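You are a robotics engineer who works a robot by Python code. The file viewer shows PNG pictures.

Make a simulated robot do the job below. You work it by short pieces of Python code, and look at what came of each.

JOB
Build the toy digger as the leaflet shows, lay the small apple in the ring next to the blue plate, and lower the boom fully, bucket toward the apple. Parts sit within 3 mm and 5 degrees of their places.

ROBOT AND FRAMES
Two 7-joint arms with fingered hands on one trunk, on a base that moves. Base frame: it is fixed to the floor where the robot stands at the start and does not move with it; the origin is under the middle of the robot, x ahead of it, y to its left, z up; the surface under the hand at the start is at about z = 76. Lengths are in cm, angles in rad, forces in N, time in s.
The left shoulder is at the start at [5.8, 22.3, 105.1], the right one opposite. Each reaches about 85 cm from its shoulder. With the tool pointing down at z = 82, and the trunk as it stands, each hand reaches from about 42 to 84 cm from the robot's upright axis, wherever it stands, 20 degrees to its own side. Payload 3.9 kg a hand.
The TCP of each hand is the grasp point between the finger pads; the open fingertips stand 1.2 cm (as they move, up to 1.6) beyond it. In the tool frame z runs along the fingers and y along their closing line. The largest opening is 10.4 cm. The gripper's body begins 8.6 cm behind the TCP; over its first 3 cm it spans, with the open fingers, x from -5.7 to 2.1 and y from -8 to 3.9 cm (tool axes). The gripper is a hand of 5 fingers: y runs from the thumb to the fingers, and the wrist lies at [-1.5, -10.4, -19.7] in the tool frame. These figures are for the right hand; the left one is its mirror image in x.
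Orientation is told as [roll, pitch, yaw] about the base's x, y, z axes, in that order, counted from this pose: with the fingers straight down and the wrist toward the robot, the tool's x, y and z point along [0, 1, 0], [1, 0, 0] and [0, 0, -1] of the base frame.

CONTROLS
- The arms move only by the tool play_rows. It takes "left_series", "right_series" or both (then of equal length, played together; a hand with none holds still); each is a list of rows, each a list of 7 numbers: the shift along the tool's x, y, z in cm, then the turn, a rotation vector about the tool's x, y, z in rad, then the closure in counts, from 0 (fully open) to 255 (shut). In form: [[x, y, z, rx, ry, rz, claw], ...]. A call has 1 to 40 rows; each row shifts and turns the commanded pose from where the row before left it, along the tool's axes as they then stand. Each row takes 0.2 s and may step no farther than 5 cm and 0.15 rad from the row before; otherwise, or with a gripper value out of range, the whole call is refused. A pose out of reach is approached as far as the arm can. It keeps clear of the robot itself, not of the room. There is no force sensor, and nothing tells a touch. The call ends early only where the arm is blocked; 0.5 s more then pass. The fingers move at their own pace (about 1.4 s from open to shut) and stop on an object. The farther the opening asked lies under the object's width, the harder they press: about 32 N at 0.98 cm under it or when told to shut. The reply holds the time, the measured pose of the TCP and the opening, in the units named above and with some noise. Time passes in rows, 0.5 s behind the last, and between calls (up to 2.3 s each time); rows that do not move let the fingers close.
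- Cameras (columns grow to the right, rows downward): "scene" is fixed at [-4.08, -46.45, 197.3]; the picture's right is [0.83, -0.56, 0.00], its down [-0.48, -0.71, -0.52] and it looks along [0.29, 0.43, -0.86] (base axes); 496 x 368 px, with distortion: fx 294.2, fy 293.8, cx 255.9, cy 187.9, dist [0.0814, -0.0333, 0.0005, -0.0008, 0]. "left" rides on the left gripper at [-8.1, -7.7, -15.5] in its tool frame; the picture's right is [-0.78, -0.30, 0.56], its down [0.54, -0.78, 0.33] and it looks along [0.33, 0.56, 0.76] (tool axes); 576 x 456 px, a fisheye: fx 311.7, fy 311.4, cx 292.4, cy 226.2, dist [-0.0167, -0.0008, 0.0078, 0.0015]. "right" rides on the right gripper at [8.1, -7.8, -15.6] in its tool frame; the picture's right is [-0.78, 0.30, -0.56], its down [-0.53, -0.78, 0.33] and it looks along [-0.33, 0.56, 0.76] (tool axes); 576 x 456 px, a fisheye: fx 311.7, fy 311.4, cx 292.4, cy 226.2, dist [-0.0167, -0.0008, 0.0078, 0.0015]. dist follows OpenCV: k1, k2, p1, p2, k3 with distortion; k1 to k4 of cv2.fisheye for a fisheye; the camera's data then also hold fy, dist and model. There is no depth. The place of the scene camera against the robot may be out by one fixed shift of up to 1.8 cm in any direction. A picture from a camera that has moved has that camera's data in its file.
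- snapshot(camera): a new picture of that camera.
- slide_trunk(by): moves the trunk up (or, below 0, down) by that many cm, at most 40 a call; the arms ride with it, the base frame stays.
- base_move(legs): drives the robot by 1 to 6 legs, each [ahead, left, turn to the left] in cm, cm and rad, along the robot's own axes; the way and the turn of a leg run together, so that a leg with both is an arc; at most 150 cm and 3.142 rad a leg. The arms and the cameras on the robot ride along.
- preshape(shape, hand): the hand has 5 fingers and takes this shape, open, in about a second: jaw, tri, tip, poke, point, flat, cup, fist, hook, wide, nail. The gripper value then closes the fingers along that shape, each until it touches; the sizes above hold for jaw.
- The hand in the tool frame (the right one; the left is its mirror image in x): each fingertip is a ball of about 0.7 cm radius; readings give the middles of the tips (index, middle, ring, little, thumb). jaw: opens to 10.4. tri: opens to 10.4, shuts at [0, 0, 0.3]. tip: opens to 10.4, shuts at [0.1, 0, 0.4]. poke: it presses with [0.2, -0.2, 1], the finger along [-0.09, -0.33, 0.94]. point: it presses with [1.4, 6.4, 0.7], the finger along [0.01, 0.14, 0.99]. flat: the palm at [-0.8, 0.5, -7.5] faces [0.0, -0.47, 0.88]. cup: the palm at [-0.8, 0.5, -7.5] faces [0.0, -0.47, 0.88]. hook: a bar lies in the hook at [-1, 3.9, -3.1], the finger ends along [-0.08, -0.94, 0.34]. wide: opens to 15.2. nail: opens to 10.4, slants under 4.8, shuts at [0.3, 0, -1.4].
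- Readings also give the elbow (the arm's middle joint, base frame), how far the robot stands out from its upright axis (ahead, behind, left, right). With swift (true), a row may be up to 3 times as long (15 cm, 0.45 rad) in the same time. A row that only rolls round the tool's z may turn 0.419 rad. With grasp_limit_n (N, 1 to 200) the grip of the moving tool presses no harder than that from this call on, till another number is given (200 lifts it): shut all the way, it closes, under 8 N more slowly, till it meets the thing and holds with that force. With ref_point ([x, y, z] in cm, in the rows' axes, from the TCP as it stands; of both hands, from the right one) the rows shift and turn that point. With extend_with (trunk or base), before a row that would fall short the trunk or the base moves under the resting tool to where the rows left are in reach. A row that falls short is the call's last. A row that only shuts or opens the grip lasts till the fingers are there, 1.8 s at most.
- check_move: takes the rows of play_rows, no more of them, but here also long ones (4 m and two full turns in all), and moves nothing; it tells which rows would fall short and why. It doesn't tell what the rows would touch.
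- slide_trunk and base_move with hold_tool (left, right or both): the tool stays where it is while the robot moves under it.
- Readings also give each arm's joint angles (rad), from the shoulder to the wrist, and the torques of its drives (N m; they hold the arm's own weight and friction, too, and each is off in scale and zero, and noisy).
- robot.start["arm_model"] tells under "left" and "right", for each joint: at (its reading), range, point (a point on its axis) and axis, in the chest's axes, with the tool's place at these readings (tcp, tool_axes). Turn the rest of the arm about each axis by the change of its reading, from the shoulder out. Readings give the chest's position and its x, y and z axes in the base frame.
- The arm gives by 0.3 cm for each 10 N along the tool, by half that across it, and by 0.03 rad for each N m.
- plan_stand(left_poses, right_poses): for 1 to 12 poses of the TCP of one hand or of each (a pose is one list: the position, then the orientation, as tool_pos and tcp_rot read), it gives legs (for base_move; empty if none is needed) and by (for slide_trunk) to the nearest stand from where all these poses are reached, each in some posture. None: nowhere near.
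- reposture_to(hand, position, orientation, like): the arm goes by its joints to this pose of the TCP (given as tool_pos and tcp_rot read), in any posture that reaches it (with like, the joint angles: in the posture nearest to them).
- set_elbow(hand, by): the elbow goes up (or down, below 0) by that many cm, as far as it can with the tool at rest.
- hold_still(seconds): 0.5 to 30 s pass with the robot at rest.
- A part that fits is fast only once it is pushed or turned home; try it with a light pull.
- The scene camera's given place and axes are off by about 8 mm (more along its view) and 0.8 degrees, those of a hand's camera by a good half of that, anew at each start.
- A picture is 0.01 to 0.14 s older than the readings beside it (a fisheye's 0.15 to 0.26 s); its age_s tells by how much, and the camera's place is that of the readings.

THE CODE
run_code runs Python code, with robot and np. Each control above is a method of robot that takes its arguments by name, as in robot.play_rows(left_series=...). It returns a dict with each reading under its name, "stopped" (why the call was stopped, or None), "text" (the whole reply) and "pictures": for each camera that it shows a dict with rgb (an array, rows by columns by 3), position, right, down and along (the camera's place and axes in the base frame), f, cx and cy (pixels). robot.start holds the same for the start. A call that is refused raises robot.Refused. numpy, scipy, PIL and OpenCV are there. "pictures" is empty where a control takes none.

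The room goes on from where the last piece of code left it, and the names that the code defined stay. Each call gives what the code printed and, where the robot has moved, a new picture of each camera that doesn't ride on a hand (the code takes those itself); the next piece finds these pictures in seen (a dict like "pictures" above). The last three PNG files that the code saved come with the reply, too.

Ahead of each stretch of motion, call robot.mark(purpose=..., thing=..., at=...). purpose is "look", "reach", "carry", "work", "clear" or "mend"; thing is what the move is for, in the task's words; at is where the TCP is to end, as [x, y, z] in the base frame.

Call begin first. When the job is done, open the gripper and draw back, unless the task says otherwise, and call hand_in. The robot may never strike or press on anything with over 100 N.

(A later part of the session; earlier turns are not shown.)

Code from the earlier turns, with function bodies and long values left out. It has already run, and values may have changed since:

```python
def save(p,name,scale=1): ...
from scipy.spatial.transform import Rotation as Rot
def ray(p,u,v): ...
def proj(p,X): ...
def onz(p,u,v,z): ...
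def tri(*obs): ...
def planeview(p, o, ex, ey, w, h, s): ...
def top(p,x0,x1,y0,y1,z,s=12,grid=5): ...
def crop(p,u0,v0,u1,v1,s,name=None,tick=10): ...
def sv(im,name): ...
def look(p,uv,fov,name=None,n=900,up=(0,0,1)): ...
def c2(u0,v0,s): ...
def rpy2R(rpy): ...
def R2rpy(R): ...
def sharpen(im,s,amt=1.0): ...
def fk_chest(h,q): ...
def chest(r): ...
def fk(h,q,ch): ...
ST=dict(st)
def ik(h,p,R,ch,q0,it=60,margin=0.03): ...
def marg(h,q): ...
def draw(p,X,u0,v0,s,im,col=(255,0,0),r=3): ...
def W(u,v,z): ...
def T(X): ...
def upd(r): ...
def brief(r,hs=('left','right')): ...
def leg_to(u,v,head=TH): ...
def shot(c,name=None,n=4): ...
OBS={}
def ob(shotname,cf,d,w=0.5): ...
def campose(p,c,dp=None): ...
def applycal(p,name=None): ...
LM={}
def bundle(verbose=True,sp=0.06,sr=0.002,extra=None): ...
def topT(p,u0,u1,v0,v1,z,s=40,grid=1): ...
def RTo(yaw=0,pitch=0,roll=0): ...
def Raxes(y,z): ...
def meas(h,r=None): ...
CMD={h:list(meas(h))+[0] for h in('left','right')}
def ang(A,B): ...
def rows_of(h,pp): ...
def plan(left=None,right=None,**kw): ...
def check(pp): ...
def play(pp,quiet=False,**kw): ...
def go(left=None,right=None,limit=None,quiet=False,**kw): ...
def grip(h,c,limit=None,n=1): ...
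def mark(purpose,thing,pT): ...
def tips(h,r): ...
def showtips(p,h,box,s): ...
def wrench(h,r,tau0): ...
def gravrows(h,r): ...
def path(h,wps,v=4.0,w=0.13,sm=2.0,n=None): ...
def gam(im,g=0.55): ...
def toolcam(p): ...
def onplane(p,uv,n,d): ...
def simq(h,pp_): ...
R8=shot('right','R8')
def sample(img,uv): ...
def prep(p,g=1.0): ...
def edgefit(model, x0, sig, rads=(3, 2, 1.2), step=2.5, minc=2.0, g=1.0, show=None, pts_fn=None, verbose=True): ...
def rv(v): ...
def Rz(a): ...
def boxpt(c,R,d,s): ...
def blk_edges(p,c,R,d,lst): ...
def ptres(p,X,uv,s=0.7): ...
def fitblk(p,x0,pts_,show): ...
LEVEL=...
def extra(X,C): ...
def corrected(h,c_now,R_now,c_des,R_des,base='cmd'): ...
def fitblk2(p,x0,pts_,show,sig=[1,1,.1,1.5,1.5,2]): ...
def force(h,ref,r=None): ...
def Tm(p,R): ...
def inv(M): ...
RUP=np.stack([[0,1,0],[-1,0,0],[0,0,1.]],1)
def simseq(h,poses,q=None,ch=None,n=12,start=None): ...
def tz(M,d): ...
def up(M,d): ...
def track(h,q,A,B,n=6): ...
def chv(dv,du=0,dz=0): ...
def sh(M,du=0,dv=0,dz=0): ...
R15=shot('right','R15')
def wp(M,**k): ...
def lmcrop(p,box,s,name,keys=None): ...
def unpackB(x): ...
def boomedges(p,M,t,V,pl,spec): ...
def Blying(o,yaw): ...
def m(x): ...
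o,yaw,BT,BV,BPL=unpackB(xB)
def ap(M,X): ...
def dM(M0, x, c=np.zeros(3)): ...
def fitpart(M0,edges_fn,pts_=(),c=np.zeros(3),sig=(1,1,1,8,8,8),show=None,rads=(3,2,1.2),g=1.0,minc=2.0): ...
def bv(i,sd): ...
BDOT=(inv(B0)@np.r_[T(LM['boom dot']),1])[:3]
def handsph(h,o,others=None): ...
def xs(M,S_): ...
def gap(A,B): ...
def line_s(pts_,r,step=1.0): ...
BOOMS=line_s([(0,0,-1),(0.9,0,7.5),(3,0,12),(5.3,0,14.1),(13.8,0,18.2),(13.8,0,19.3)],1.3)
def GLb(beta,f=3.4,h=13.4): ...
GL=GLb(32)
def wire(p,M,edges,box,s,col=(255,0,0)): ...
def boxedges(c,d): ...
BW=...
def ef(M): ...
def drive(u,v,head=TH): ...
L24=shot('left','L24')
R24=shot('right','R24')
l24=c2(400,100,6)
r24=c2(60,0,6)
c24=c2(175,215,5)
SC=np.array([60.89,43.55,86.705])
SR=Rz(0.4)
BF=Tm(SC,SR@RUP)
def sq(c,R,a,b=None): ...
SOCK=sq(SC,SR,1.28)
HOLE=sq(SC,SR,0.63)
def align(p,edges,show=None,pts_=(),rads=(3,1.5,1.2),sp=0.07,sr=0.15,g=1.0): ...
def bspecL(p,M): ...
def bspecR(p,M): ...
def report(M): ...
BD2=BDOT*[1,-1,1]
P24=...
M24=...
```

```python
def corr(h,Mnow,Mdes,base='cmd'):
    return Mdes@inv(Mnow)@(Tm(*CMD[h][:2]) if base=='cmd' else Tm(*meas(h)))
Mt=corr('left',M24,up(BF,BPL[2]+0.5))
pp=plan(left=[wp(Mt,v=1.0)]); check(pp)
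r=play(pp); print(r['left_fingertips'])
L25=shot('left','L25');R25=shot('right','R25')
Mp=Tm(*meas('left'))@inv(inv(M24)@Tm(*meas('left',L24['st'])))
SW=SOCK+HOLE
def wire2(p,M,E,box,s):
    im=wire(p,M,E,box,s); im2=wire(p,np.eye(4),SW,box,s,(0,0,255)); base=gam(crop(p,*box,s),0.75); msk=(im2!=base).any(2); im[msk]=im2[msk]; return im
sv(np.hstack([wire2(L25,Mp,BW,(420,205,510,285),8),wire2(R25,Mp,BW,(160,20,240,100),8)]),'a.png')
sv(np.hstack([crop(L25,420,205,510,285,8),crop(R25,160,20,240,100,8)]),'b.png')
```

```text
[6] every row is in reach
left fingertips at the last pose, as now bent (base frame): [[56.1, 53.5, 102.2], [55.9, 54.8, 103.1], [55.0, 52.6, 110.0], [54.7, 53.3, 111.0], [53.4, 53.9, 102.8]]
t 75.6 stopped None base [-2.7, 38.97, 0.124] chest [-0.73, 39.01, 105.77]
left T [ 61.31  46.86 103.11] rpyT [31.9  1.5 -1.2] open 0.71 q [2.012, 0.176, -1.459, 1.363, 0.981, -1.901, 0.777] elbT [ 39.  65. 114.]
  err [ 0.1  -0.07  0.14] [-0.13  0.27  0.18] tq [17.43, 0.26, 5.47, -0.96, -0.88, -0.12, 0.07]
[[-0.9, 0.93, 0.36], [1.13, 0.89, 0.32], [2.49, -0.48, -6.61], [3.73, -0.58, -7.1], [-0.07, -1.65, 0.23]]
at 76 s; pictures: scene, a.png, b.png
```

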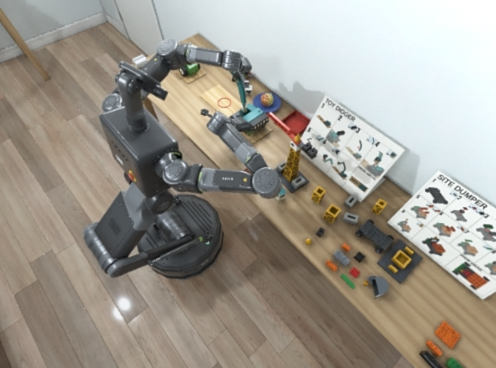

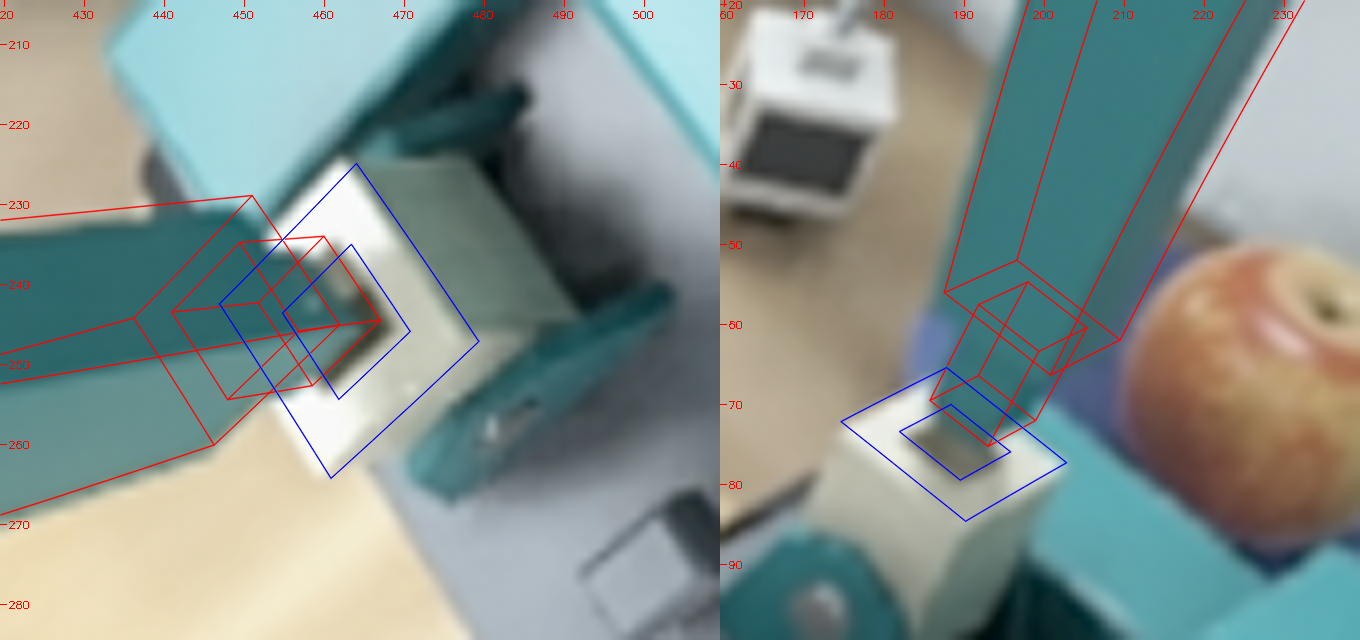

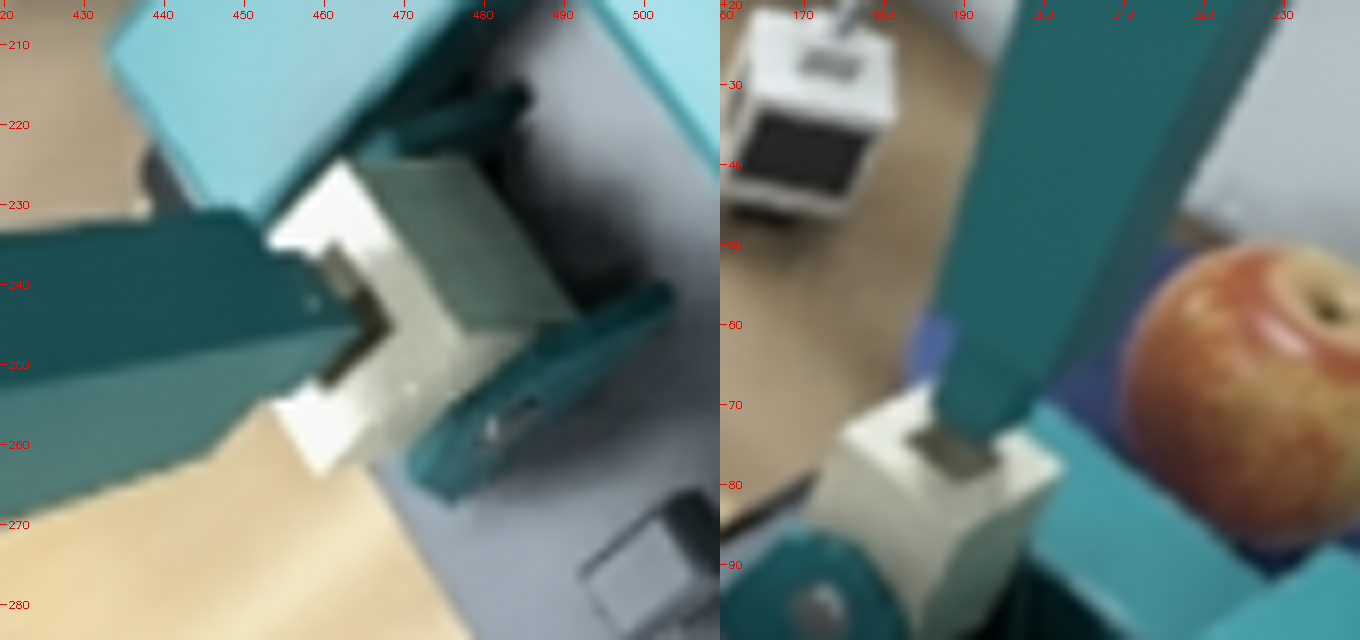

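```python
def alignL(p,show=None): align(p,[(*SOCK[2],.08,.92),(*SOCK[3],.1,.9),(*SOCK[1],.5,.9),(*SOCK[0],.08,.45),(*HOLE[2],.2,.85),(*HOLE[3],.15,.8)],show=show,rads=(2.5,1.2,1))
def alignR(p,show=None): align(p,[(*SOCK[2],.1,.9),(*SOCK[3],.1,.9),(*SOCK[0],.1,.6),(*HOLE[3],.2,.8),(*SOCK[1],.7,.92)],show=show,rads=(2,1.2,1))
alignL(L25);alignR(R25)
def bspecL(p,M): return boomedges(p,M,BT,BV,BPL,[('o',0,-1,.15,.95),('o',1,-1,.05,.9),('o',0,1,.05,.95),('o',8,1,.05,.95),('o',7,1,.05,.5),('o',2,-1,.65,.95),('o',9,1,.05,.3),('o',6,1,.03,.4),('o',5,1,.1,.9),('o',4,-1,.1,.9)])
def bspecR(p,M): return boomedges(p,M,BT,BV,BPL,[('o',8,1,.1,.85),('o',0,-1,.2,.9),('o',0,1,.1,.9),('pl',1,1,.3,.8)])
a25=c2(420,205,8);b25=lambda x,y:c2(160,20,8)(x-720,y)
M25=fitpart(Mp,lambda M:bspecL(L25,M)+bspecR(R25,M),[(L25,bv(0,-1),a25(238,208),.7),(R25,bv(9,1),b25(925,312),.7)],c=np.array([0,0,0.]),show=[(L25,(175,215,500,375),3),(R25,(170,0,250,90),6)],rads=(2,1.5,1.2))
report(M25); print((inv(M25)@Tm(*meas('left'))).round(2))
sv(np.hstack([wire2(L25,M25,BW,(420,205,510,285),8),wire2(R25,M25,BW,(160,20,240,100),8)]),'a.png')
```

```text
x [-0.042 -0.023 -0.071 -0.142  0.131  0.038] 
sd [0.053 0.055 0.064 0.103 0.112 0.137] 
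edges [(15, -0.04, 0.13), (11, -0.36, 0.42), (6, -0.21, 0.07), (5, -0.21, 0.0), (5, -0.14, 0.05), (5, -0.01, 0.0)]
x [ 0.025  0.035  0.022  0.083 -0.068  0.028] 
sd [0.063 0.06  0.062 0.121 0.101 0.113] 
edges [(7, -0.21, 0.15), (8, -0.25, 0.39), (5, -0.19, 0.06), (3, 0.06, 0.0), (2, -0.31, 0.05)]
x [-0.059  0.078 -0.292 -0.303 -0.992  2.574] 
sd [0.019 0.023 0.055 0.287 0.155 0.173] 
edges [(17, -0.08, 0.36), 0, (18, -0.1, 0.3), (22, -0.2, 0.44), (9, 0.24, 0.79), (4, -0.38, 0.47), (2, -0.05, 0.0), (9, 0.28, 0.78), (1, -0.26, 0.0), (2, -0.4, 0.43), (16, -0.58, 0.28), (14, -0.03, 0.15), (17, -0.08, 0.14), (2, -0.1, 0.05)]
pts [ 1.  -1.7  0.6  0.9]
plug tip (u,v,z) - socket [ 0.09 -0.05  0.39] rot [-0.42 -0.95  2.64]
[[ 0.84 -0.07  0.54  3.21]
 [-0.08 -1.   -0.   -0.77]
 [ 0.53 -0.04 -0.84 14.17]
 [ 0.    0.    0.    1.  ]]
at 76 s; pictures: fit.png, a.png
```

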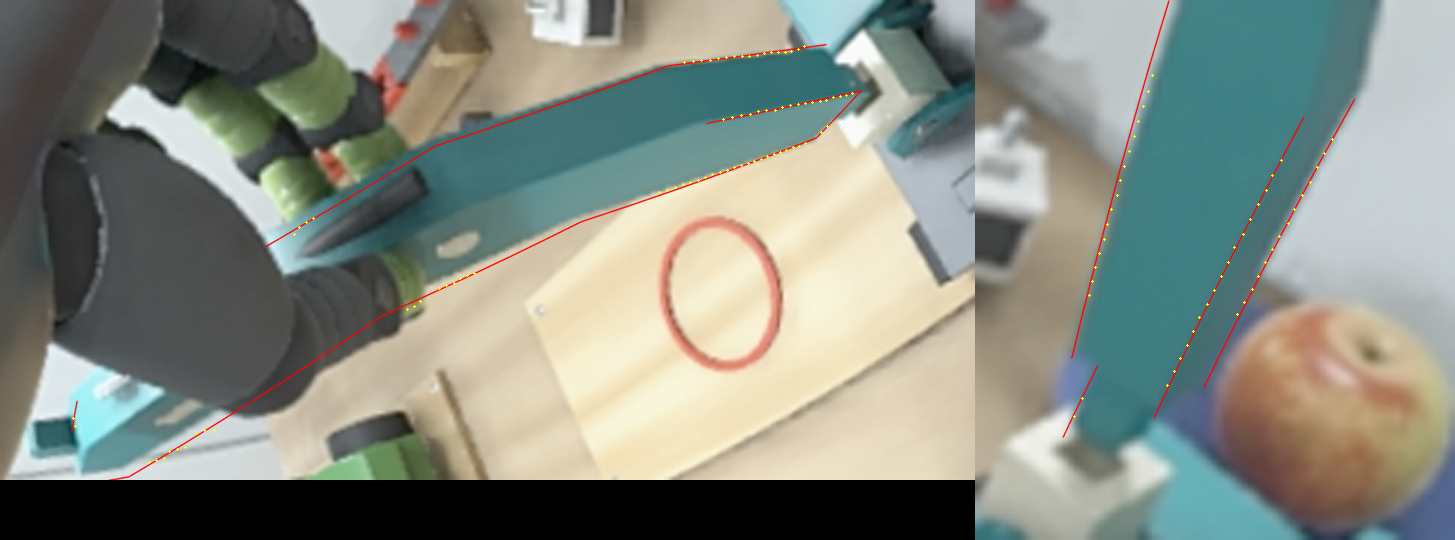

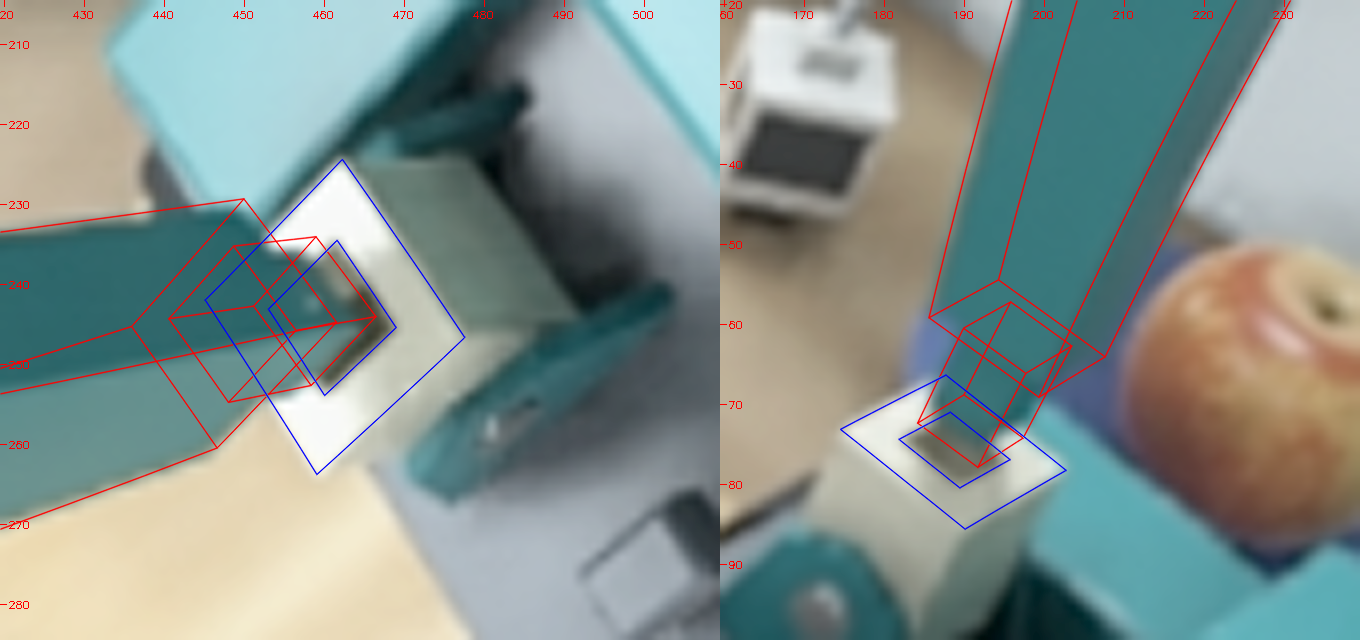

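```python
f25=c2(175,215,3)
P25=[(L25,bv(0,-1),a25(238,208),.7),(R25,bv(9,1),b25(925,312),.7),(L25,BD2,f25(458,244),.5),(L25,bv(5,1),f25(82,472),1)]
M25=fitpart(Mp,lambda M:bspecL(L25,M)+bspecR(R25,M),P25,c=np.array([0,0,0.]),show=[(L25,(175,215,500,385),3),(R25,(170,0,250,90),6)],rads=(2,1.5,1.2))
report(M25); print((inv(M25)@Tm(*meas('left'))).round(2))
sv(np.hstack([wire2(L25,M25,BW,(420,205,510,285),8),wire2(R25,M25,BW,(160,20,240,100),8)]),'a.png')
```

```text
x [-0.124  0.077 -0.148 -0.493  0.168  2.502] 
sd [0.016 0.019 0.028 0.156 0.115 0.112] 
edges [(16, -0.23, 0.22), (26, 0.01, 0.21), (19, -0.14, 0.16), (30, -0.09, 0.14), (7, -0.19, 0.12), (7, -0.16, 0.49), (2, -0.18, 0.05), (12, 0.06, 0.09), (4, 0.1, 0.15), (3, 0.05, 0.21), (19, -0.44, 0.21), (14, -0.04, 0.11), (18, -0.06, 0.09), (2, -0.27, 0.15)]
pts [ 0.5 -0.8  0.9 -0.3 -0.3  0.3 -1.1  0.8]
plug tip (u,v,z) - socket [-0.01 -0.06  0.53] rot [-0.61  0.21  2.57]
[[ 0.84 -0.07  0.54  3.17]
 [-0.07 -1.   -0.02 -0.54]
 [ 0.54 -0.02 -0.84 14.05]
 [ 0.    0.    0.    1.  ]]
at 76 s; pictures: fit.png, a.png
```

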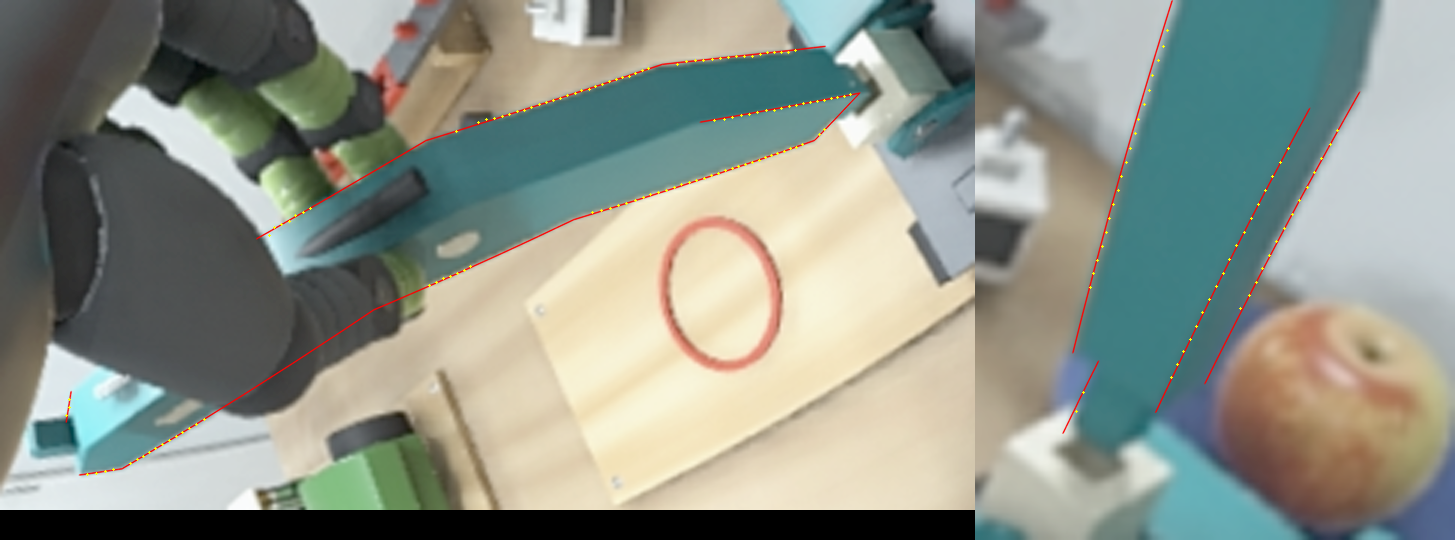

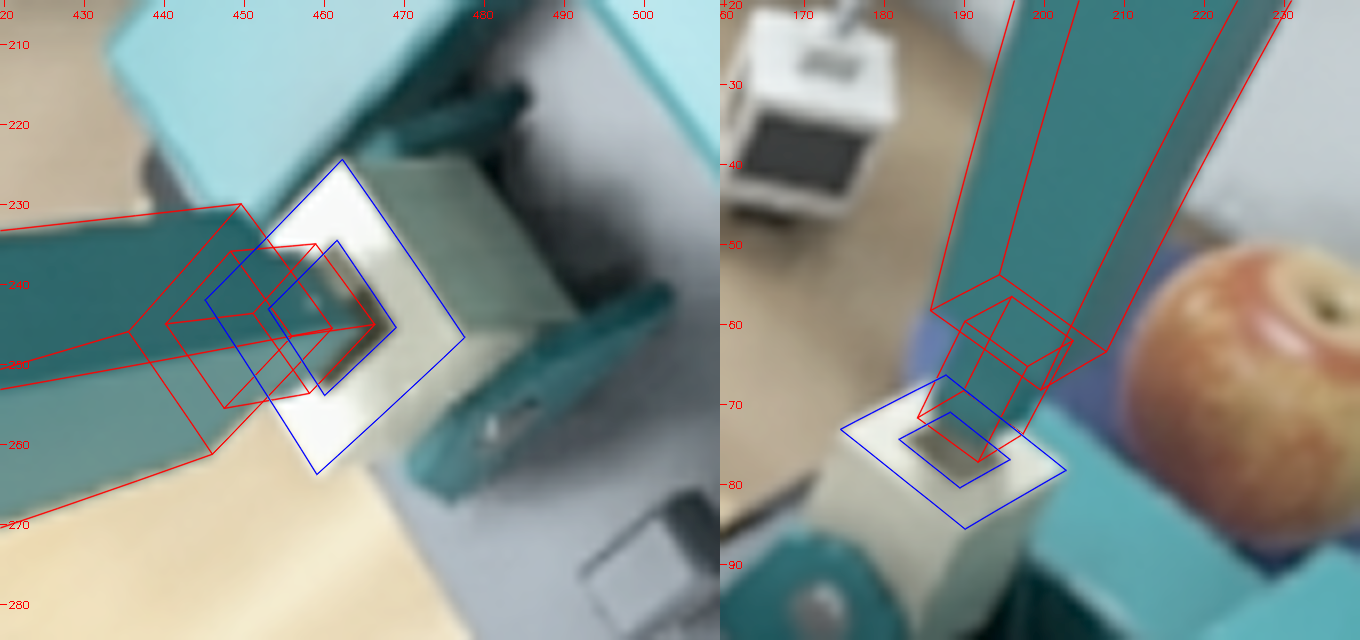

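```python
ref=dict(ST)
M1=corr('left',M25,up(BF,BPL[2]+0.25)); M2=corr('left',M25,up(BF,0.0))
mark('work','boom',M2[:3,3])
r=go(left=[wp(M1,t=1.2),wp(M2,v=0.6)],sm=1); force('left',ref); print(r['left_fingertips'])
L26=shot('left','L26');R26=shot('right','R26')
sv(np.hstack([crop(L26,400,205,490,285,8),crop(R26,160,20,240,100,8)]),'b.png')
sv(np.hstack([wire2(L26,BF,BW,(175,205,500,385),3),wire2(R26,BF,BW,(160,0,260,108),5)]),'a.png')
```

```text
t 77.3 stopped None base [-2.7, 38.97, 0.124] chest [-0.54, 39.14, 105.44]
left T [ 61.32  46.77 100.8 ] rpyT [32.5  1.1 -3.5] open 0.7 q [2.032, 0.199, -1.538, 1.421, 1.016, -1.834, 0.808] elbT [ 39.  66. 114.]
  err [ 0.   -0.04  0.18] [-0.12  0.06  0.39] tq [15.72, -0.41, 5.77, -0.67, -0.48, -0.01, 0.08]
F(table) [1.3 0.5 2.2] M [0.07 0.1  0.15] at(tool) [ 0.3 -2.4 -1.4]
[[-1.01, 0.92, 0.4], [0.72, 0.89, 0.36], [2.49, -0.48, -6.61], [3.73, -0.58, -7.1], [-0.17, -1.68, 0.33]]
at 77 s; pictures: scene, b.png, a.png
```

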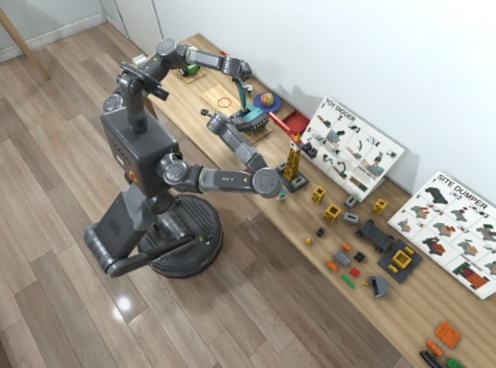

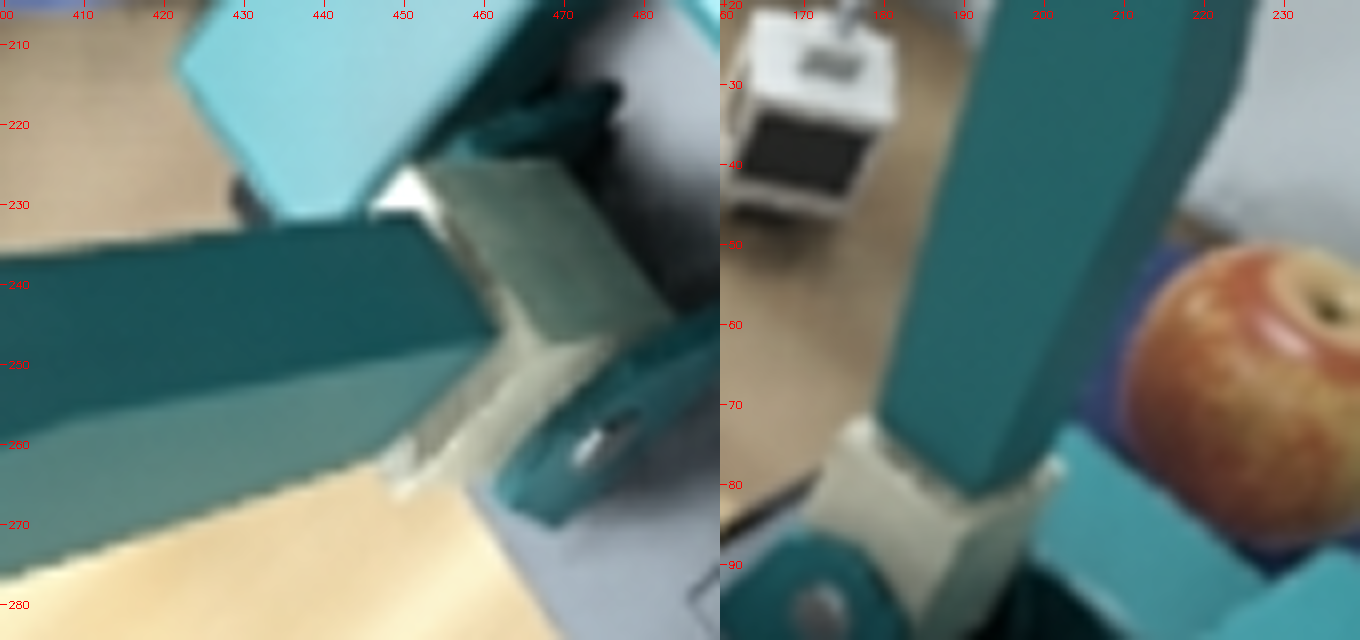

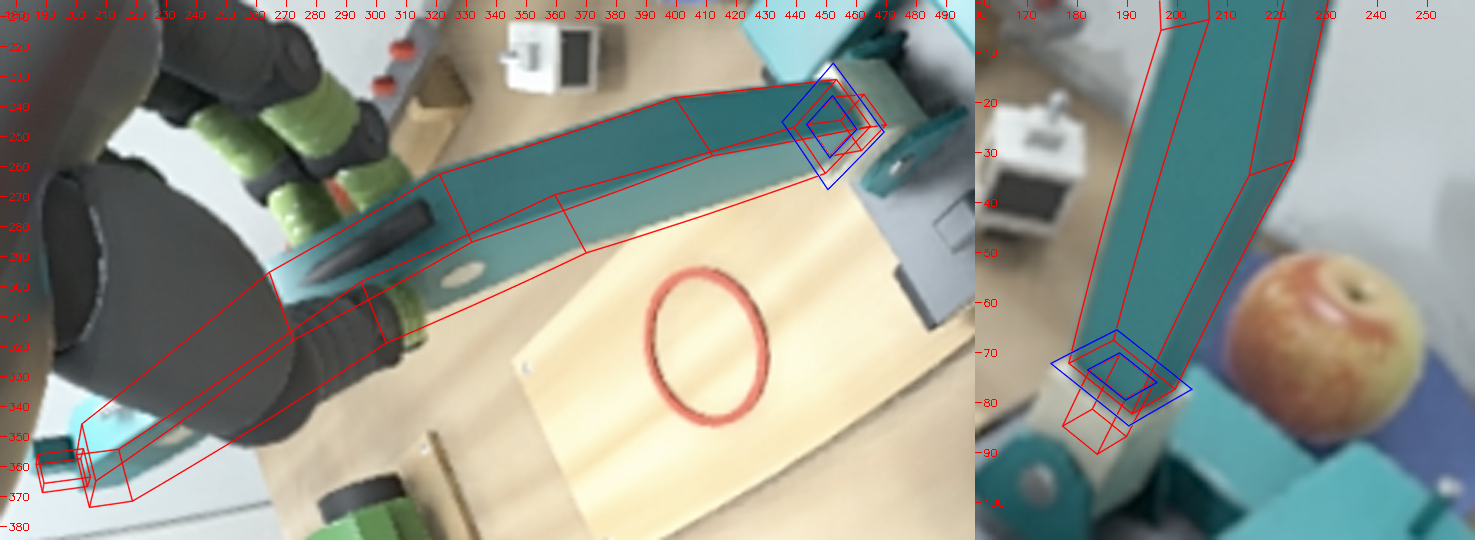

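```python
Mc=Tm(*CMD['left'][:2])
r=go(left=[wp(up(Mc,-0.8),v=0.4)],sm=1); force('left',ref); print(r['left_fingertips'])
L27=shot('left','L27');R27=shot('right','R27')
sv(np.hstack([crop(L27,400,205,490,285,8),crop(R27,160,20,240,100,8)]),'b.png')
sv(np.hstack([wire2(L27,BF,BW,(175,205,500,385),3),wire2(R27,BF,BW,(160,0,260,108),5)]),'a.png')
```

```text
t 78.1 stopped None base [-2.69, 38.97, 0.124] chest [-0.7, 39.04, 105.39]
left T [ 61.46  46.76 100.72] rpyT [32.7  0.7 -3.3] open 0.72 q [2.026, 0.199, -1.538, 1.422, 1.005, -1.833, 0.815] elbT [ 39.  66. 114.]
  err [ 0.14 -0.05  0.9 ] [ 0.03 -0.3   0.56] tq [8.73, -2.25, 3.13, 0.47, 1.5, -0.02, 0.33]
F(table) [ 3.3  3.1 14.6] M [-0.26  0.04 -0.24] at(tool) [-0.9 -0.5 -1. ]
[[-1.01, 0.92, 0.4], [0.72, 0.89, 0.36], [2.49, -0.48, -6.61], [3.73, -0.58, -7.1], [-0.12, -1.75, 0.3]]
at 78 s; pictures: scene, b.png, a.png
```

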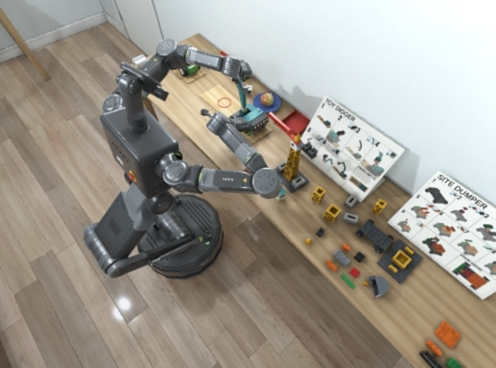

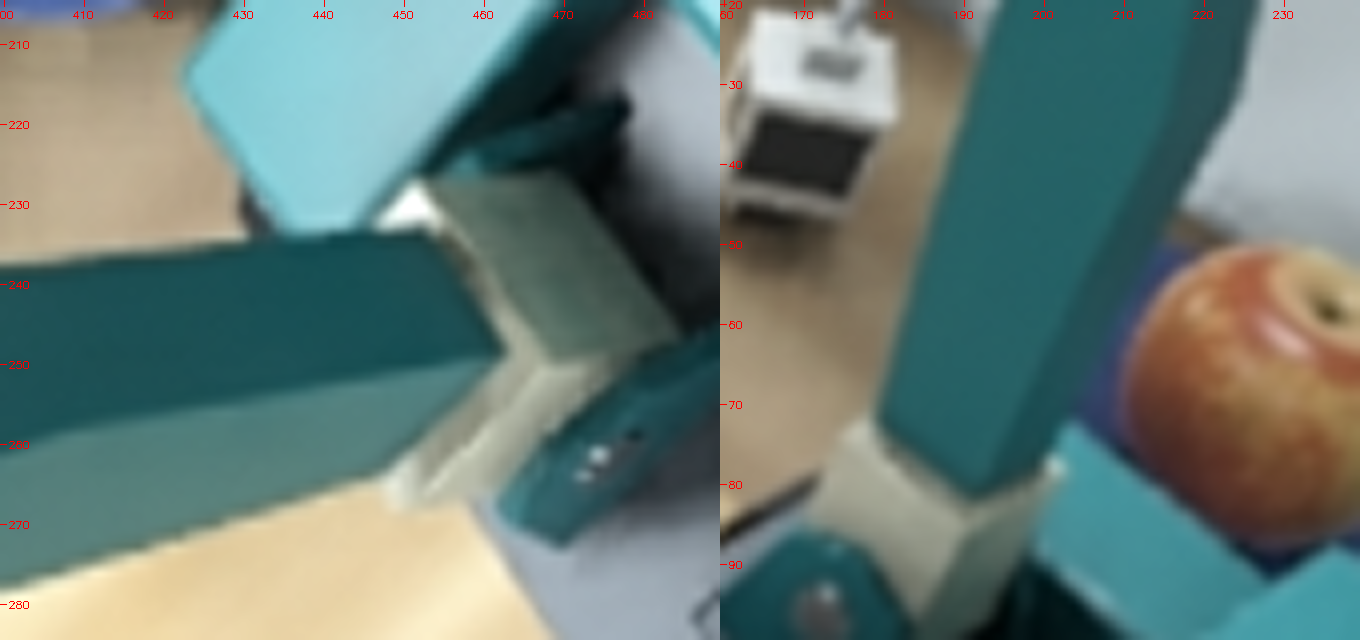

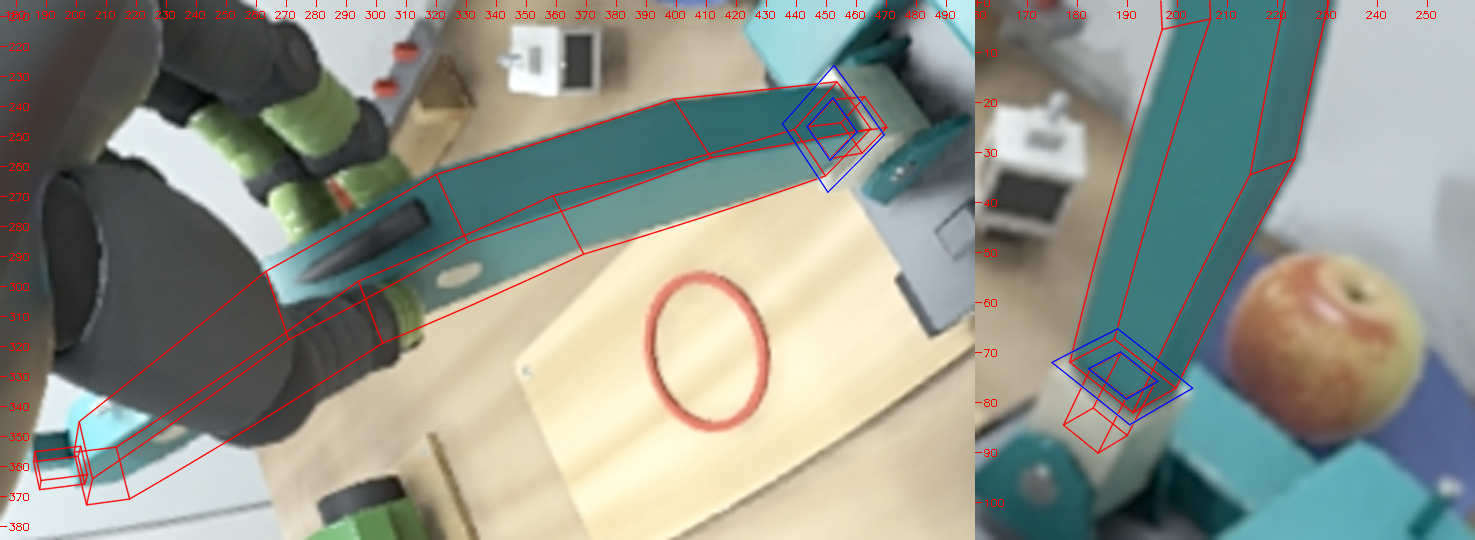

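```python
for k in 'abcd': print(T(LM['cab roof '+k]).round(2))
# hood box and cab peg
def m(x):
    zt,vf,vr,un,uf=x[:5]; pu,pv,pz,pa,pb=x[5:]
    A=lambda u,v,z:SC+SR@(np.array([u,v,z])-SC)
    E=[(L24,A(un,vf,zt),A(uf,vf,zt),.1,.9),(R24,A(un,vf,zt),A(uf,vf,zt),.1,.5),(L24,A(un,vr,zt),A(uf,vr,zt),.4,.9),(R24,A(un,vr,zt),A(uf,vr,zt),.1,.9),(R15,A(un,vr,zt),A(uf,vr,zt),.1,.9),(R15,A(uf,vf,zt),A(uf,vr,zt),.1,.9),(L24,A(uf,vf,zt),A(uf,vr,zt),.1,.9)]
    return E
xh=edgefit(m,[85.6,39.4,34.45,55,66.7,56.5,43.27,83.9,.6,.8],[.3]*10,show=[(L24,(470,125,576,290),4),(R24,(160,80,280,180),5)])
sv(np.hstack([gam(topT(p_,54,59,40.5,46,83.95,90,0.5),0.7) for p_ in (R8,L24,R24)]),'a.png')
crop(R24,335,385,420,450,12,'b.png',5)
```

```text
[41.73 -0.14 81.61]
[45.17 -0.98 81.6 ]
[43.72 -6.37 81.61]
[40.35 -5.46 81.6 ]
x [86.124 38.956 34.552 54.999 66.39  56.5   43.27  83.9    0.6    0.8  ] 
sd [0.043 0.02  0.013 0.3   0.031 0.3   0.3   0.3   0.3   0.3  ] 
edges [(37, -0.3, 0.49), (11, 0.13, 0.12), (23, -0.12, 0.07), (3, 1.31, 0.05), (40, 0.0, 0.17), (15, -0.23, 0.19), (11, 0.24, 0.67)]
at 78 s; pictures: fit.png, a.png, b.png
```

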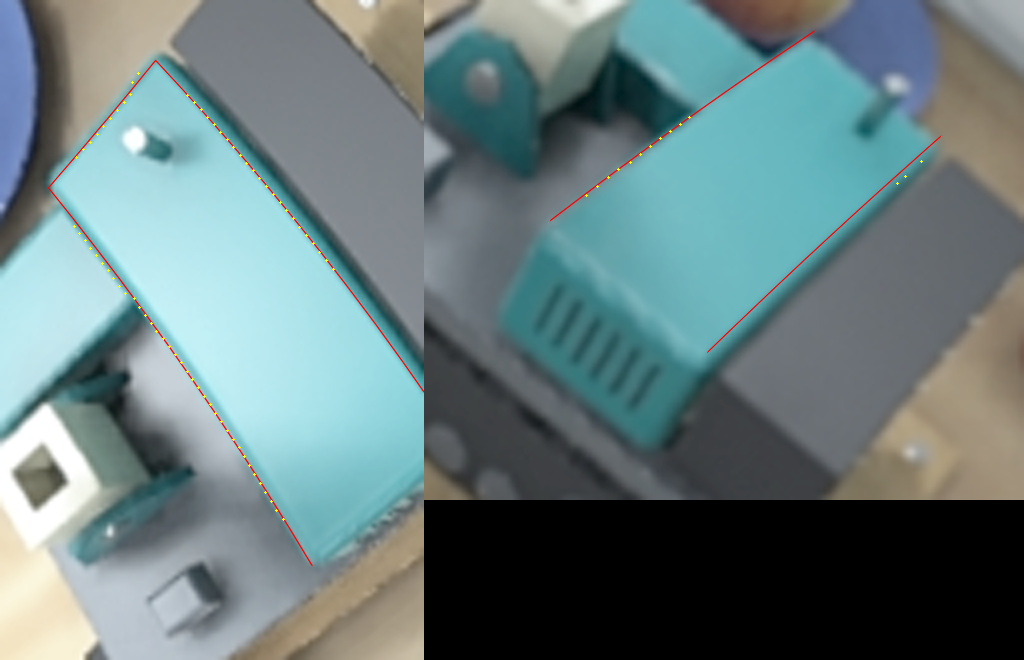

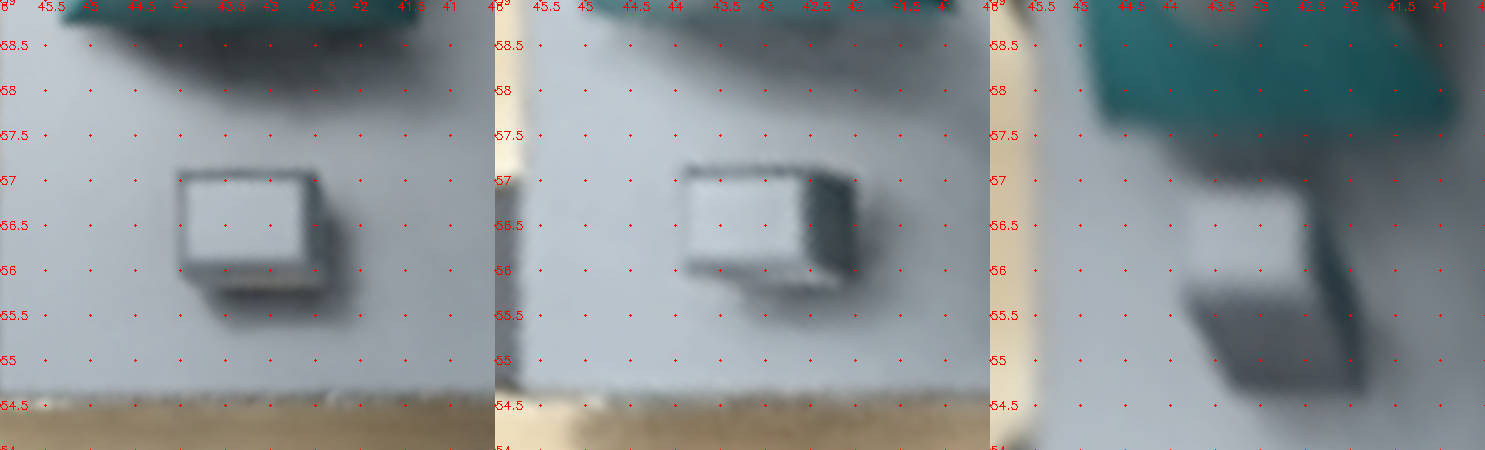

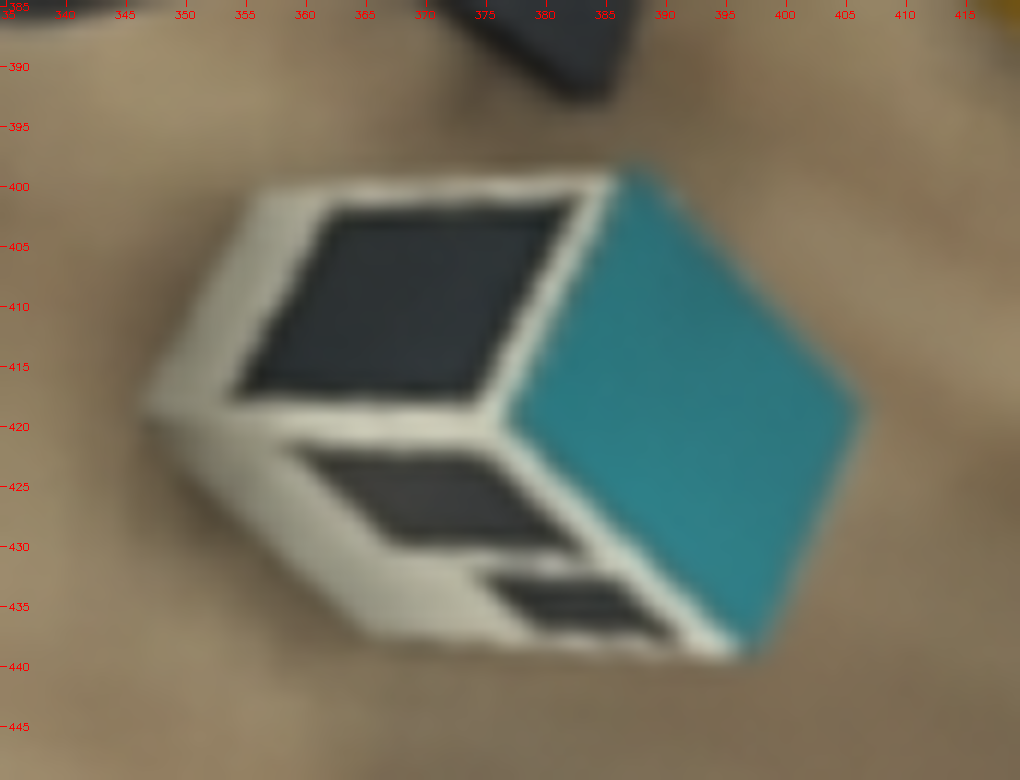

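```python
cc=T(np.mean([LM['cab roof '+k] for k in 'abcd'],0)); d=T(LM['cab roof a']+LM['cab roof b']-LM['cab roof c']-LM['cab roof d']); cy_=np.degrees(np.arctan2(d[1],d[0])); print(cc,cy_)
C0=Tm(cc,Rz(cy_))                     # cab frame: f,l,h at the roof's top centre
CF=Tm([56.56,43.26,82.2+5.92],Rz(90.4))
tau=np.radians(33); zc=np.array([0,-np.sin(tau),-np.cos(tau)])
GC=Tm(np.array([0,0,-1.25])-0.38*zc,Raxes([1,0,0],zc))
q=simseq('right',[tz(C0@GC,-9),C0@GC,up(C0@GC,8),Tm([46,25,95],(CF@GC)[:3,:3]),up(CF@GC,4),CF@GC])
Lc=Tm(*meas('left'))
Lview=Tm([47,66,89],RTo(-35))
q=simseq('left',[tz(Lc,-6),sh(tz(Lc,-6),-13,4,0),Lview])
pp=plan(right=[wp(tz(C0@GC,-9))]);check(pp)
BS=xs(BF,BOOMS); S_=handsph('right',5.5); print(gap(xs(CF@GC,S_[[i for i in range(len(S_)) if not 8<=i<16]]),BS))
```

```text
[42.73987237 -3.23705126 81.60396544] 75.22087262851336
right tcp [38. -2. 88.] q [ 0.29  2.44 -0.85  2.22 -2.55 -0.55 -2.97] marg 0.03 err 0.065 dq 2.10 elb [  6.  -6. 129.] wr [ 26. -10. 106.]
right tcp [43. -3. 81.] q [ 0.08  2.14 -0.68  2.05 -2.64 -0.4  -2.97] marg 0.03 err 0.000 dq 0.29 elb [ 11. -12. 121.] wr [ 31. -11.  98.]
right tcp [43. -3. 89.] q [ 0.17  2.38 -0.69  2.08 -2.6  -0.56 -2.84] marg 0.04 err 0.000 dq 0.24 elb [ 10.  -7. 127.] wr [ 31. -11. 106.]
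right tcp [46. 25. 95.] q [-0.14  2.54  0.28  2.3  -2.83 -0.14 -2.14] marg 0.03 err 0.015 dq 0.97 elb [ 18.  -2. 130.] wr [ 36.  14. 112.]
right tcp [56. 43. 91.] q [-0.87  2.54  1.02  1.99 -2.04  0.35 -2.97] marg 0.03 err 0.344 dq 0.84 elb [ 33.  -1. 118.] wr [ 45.  25. 108.]
right tcp [56. 43. 87.] q [-1.12  2.54  1.18  2.02 -2.25  0.49 -2.97] marg 0.03 err 0.453 dq 0.25 elb [ 35.  -1. 112.] wr [ 43.  27. 103.]
left tcp [ 61.  44. 106.] q [ 2.11  0.08 -1.5   1.25  1.04 -1.86  0.74] marg 0.14 err 0.000 dq 0.17 elb [ 38.  62. 117.] wr [ 51.  35. 123.]
left tcp [ 48.  48. 106.] q [ 2.29  0.3  -1.56  1.84  1.37 -1.98  1.11] marg 0.03 err 0.000 dq 0.59 elb [ 35.  69. 122.] wr [ 38.  39. 123.]
left tcp [47. 66. 89.] q [ 1.82  1.37 -1.52  2.13  1.54 -1.03  0.18] marg 0.08 err 0.000 dq 1.07 elb [ 16.  93. 106.] wr [ 39.  73. 109.]
[12] right hand would fall short: row 3, 4, 5, 6, 7, 8, 9, 10, 11, 12 (row 3: joint 4 at its end (1 is at the shoulder); short by 2.8 cm and 0.122 rad; another posture of the arm reaches the last pose; with extend_with the robot looks for a place from which the rows are in reach)
right fingertips at the last pose, as now bent (base frame): [[38.0, 6.4, 87.3], [39.4, 6.1, 88.2], [40.6, 6.0, 89.5], [41.2, 6.1, 91.3], [37.4, -1.1, 87.7]]
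(2.5, 4, 2)
at 78 s; pictures: scene
```

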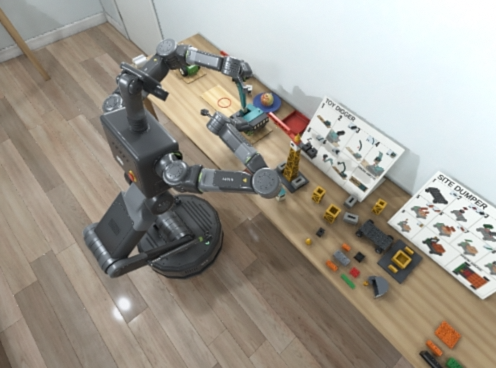

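```python
GC=Tm(np.array([0,0,-1.05])-0.38*zc,Raxes([-1,0,0],zc))
qp=simseq('right',[Tm([45,12,95],rv([0,-18,0])@RTo(-45)),up(C0@GC,7),C0@GC,up(C0@GC,10)])
for dv in(0,12,22):
    print(dv)
    q=simseq('right',[sh(up(CF@GC,5),-3,-dv)],q=qp,start=up(C0@GC,10))
    q=simseq('right',[CF@GC],q=q,ch=chv(dv),start=sh(up(CF@GC,5),-3,0))
pp=plan(right=[wp(Tm([45,12,95],rv([0,-18,0])@RTo(-45))),wp(up(C0@GC,7))]);check(pp)
print(gap(xs(CF@GC,S_[[i for i in range(len(S_)) if not 8<=i<16]]),BS))
```

```text
right tcp [45. 12. 95.] q [ 1.93  1.06 -1.47  2.48 -2.17  1.98 -1.06] marg 0.03 err 0.036 dq 0.70 elb [ 25. -11. 108.] wr [ 31.  18. 111.]
right tcp [43. -3. 88.] q [ 2.1   1.34 -2.01  2.41 -2.26  1.97 -0.17] marg 0.03 err 0.027 dq 0.90 elb [ 17. -15. 107.] wr [ 34.  10. 104.]
right tcp [43. -3. 81.] q [ 1.94  1.3  -2.12  2.37 -2.42  1.86 -0.02] marg 0.05 err 0.000 dq 0.16 elb [ 19. -15. 106.] wr [34. 10. 97.]
right tcp [43. -3. 91.] q [ 2.36  1.32 -2.16  2.41 -2.15  1.98 -0.19] marg 0.03 err 0.000 dq 0.42 elb [ 17. -15. 109.] wr [ 34.  10. 107.]
0
right tcp [53. 43. 92.] q [ 2.1  -0.19 -1.84  1.44 -1.69  1.96  0.11] marg 0.03 err 0.000 dq 1.51 elb [ 38.  24. 115.] wr [ 41.  54. 108.]
right tcp [56. 43. 87.] q [ 2.   -0.22 -1.93  1.33 -1.77  1.87  0.07] marg 0.06 err 0.000 dq 0.11 elb [ 39.  25. 112.] wr [ 44.  54. 103.]
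12
right tcp [53. 31. 92.] q [ 2.12  0.17 -1.87  1.82 -1.76  1.95  0.14] marg 0.03 err 0.000 dq 1.15 elb [ 38.  13. 116.] wr [ 41.  42. 108.]
right tcp [56. 43. 87.] q [ 2.03  0.15 -1.95  1.72 -1.87  1.86  0.11] marg 0.07 err 0.000 dq 0.10 elb [ 40.  25. 113.] wr [ 44.  54. 103.]
22
right tcp [53. 21. 92.] q [ 2.17  0.48 -1.93  2.03 -1.86  1.9   0.05] marg 0.04 err 0.000 dq 0.84 elb [ 36.   3. 116.] wr [ 41.  32. 108.]
right tcp [56. 43. 87.] q [ 2.07  0.44 -2.01  1.92 -1.97  1.81  0.05] marg 0.12 err 0.000 dq 0.11 elb [ 37.  26. 114.] wr [ 44.  54. 103.]
[18] right hand would fall short: row 4 (row 4: joint 4 at its end (1 is at the shoulder); short by 0.9 cm and 0.07 rad; another posture of the arm reaches the last pose; with extend_with the robot looks for a place from which the rows are in reach)
right fingertips at the last pose, as now bent (base frame): [[42.9, -1.7, 87.6], [41.5, -1.4, 86.6], [39.8, -1.3, 86.1], [38.0, -1.3, 86.3], [43.3, 5.8, 87.4]]
(3.1, 8, 2)
at 78 s; pictures: scene
```

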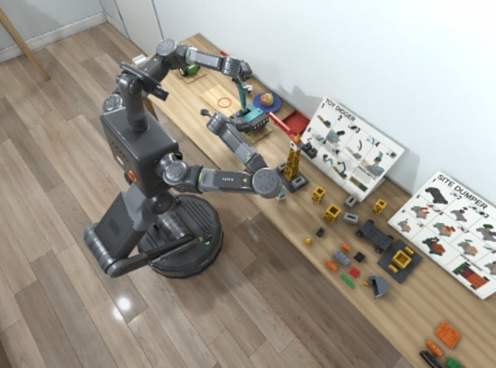

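```python
import time
Lc=Tm(*CMD['left'][:2])
mark('clear','boom',[47,66,92])
L1=up(Lc,0.7)
r=go(left=[wp(L1,v=0.7)])
r=grip('left',130,n=2)
pL=shot('left','L28'); pR=shot('right','R28')
save(pL,'a.png',2); save(pR,'b.png',2)
```

```text
t 78.9 stopped None base [-2.7, 38.97, 0.124] chest [-0.56, 39.03, 105.41]
left T [ 61.47  46.77 100.77] rpyT [32.7  1.1 -3.4] open 0.72 q [2.028, 0.199, -1.536, 1.419, 1.011, -1.836, 0.81] elbT [ 39.  66. 114.]
  err [ 0.15 -0.04  0.25] [-0.01  0.05  0.44] tq [15.01, -0.18, 5.56, -0.46, 0.3, -0.21, 0.12]
t 80.7 stopped None base [-2.7, 38.97, 0.124] chest [-0.55, 39.01, 105.43]
left T [ 61.2   46.86 100.58] rpyT [32.5  1.4 -3.6] open 5.11 q [2.026, 0.201, -1.534, 1.422, 1.014, -1.836, 0.81] elbT [ 39.  66. 114.]
  err [-0.12  0.05  0.06] [-0.1   0.34  0.33] tq [16.91, 0.84, 5.67, -1.03, -0.84, -0.25, 0.1]
at 81 s; pictures: scene, a.png, b.png
```

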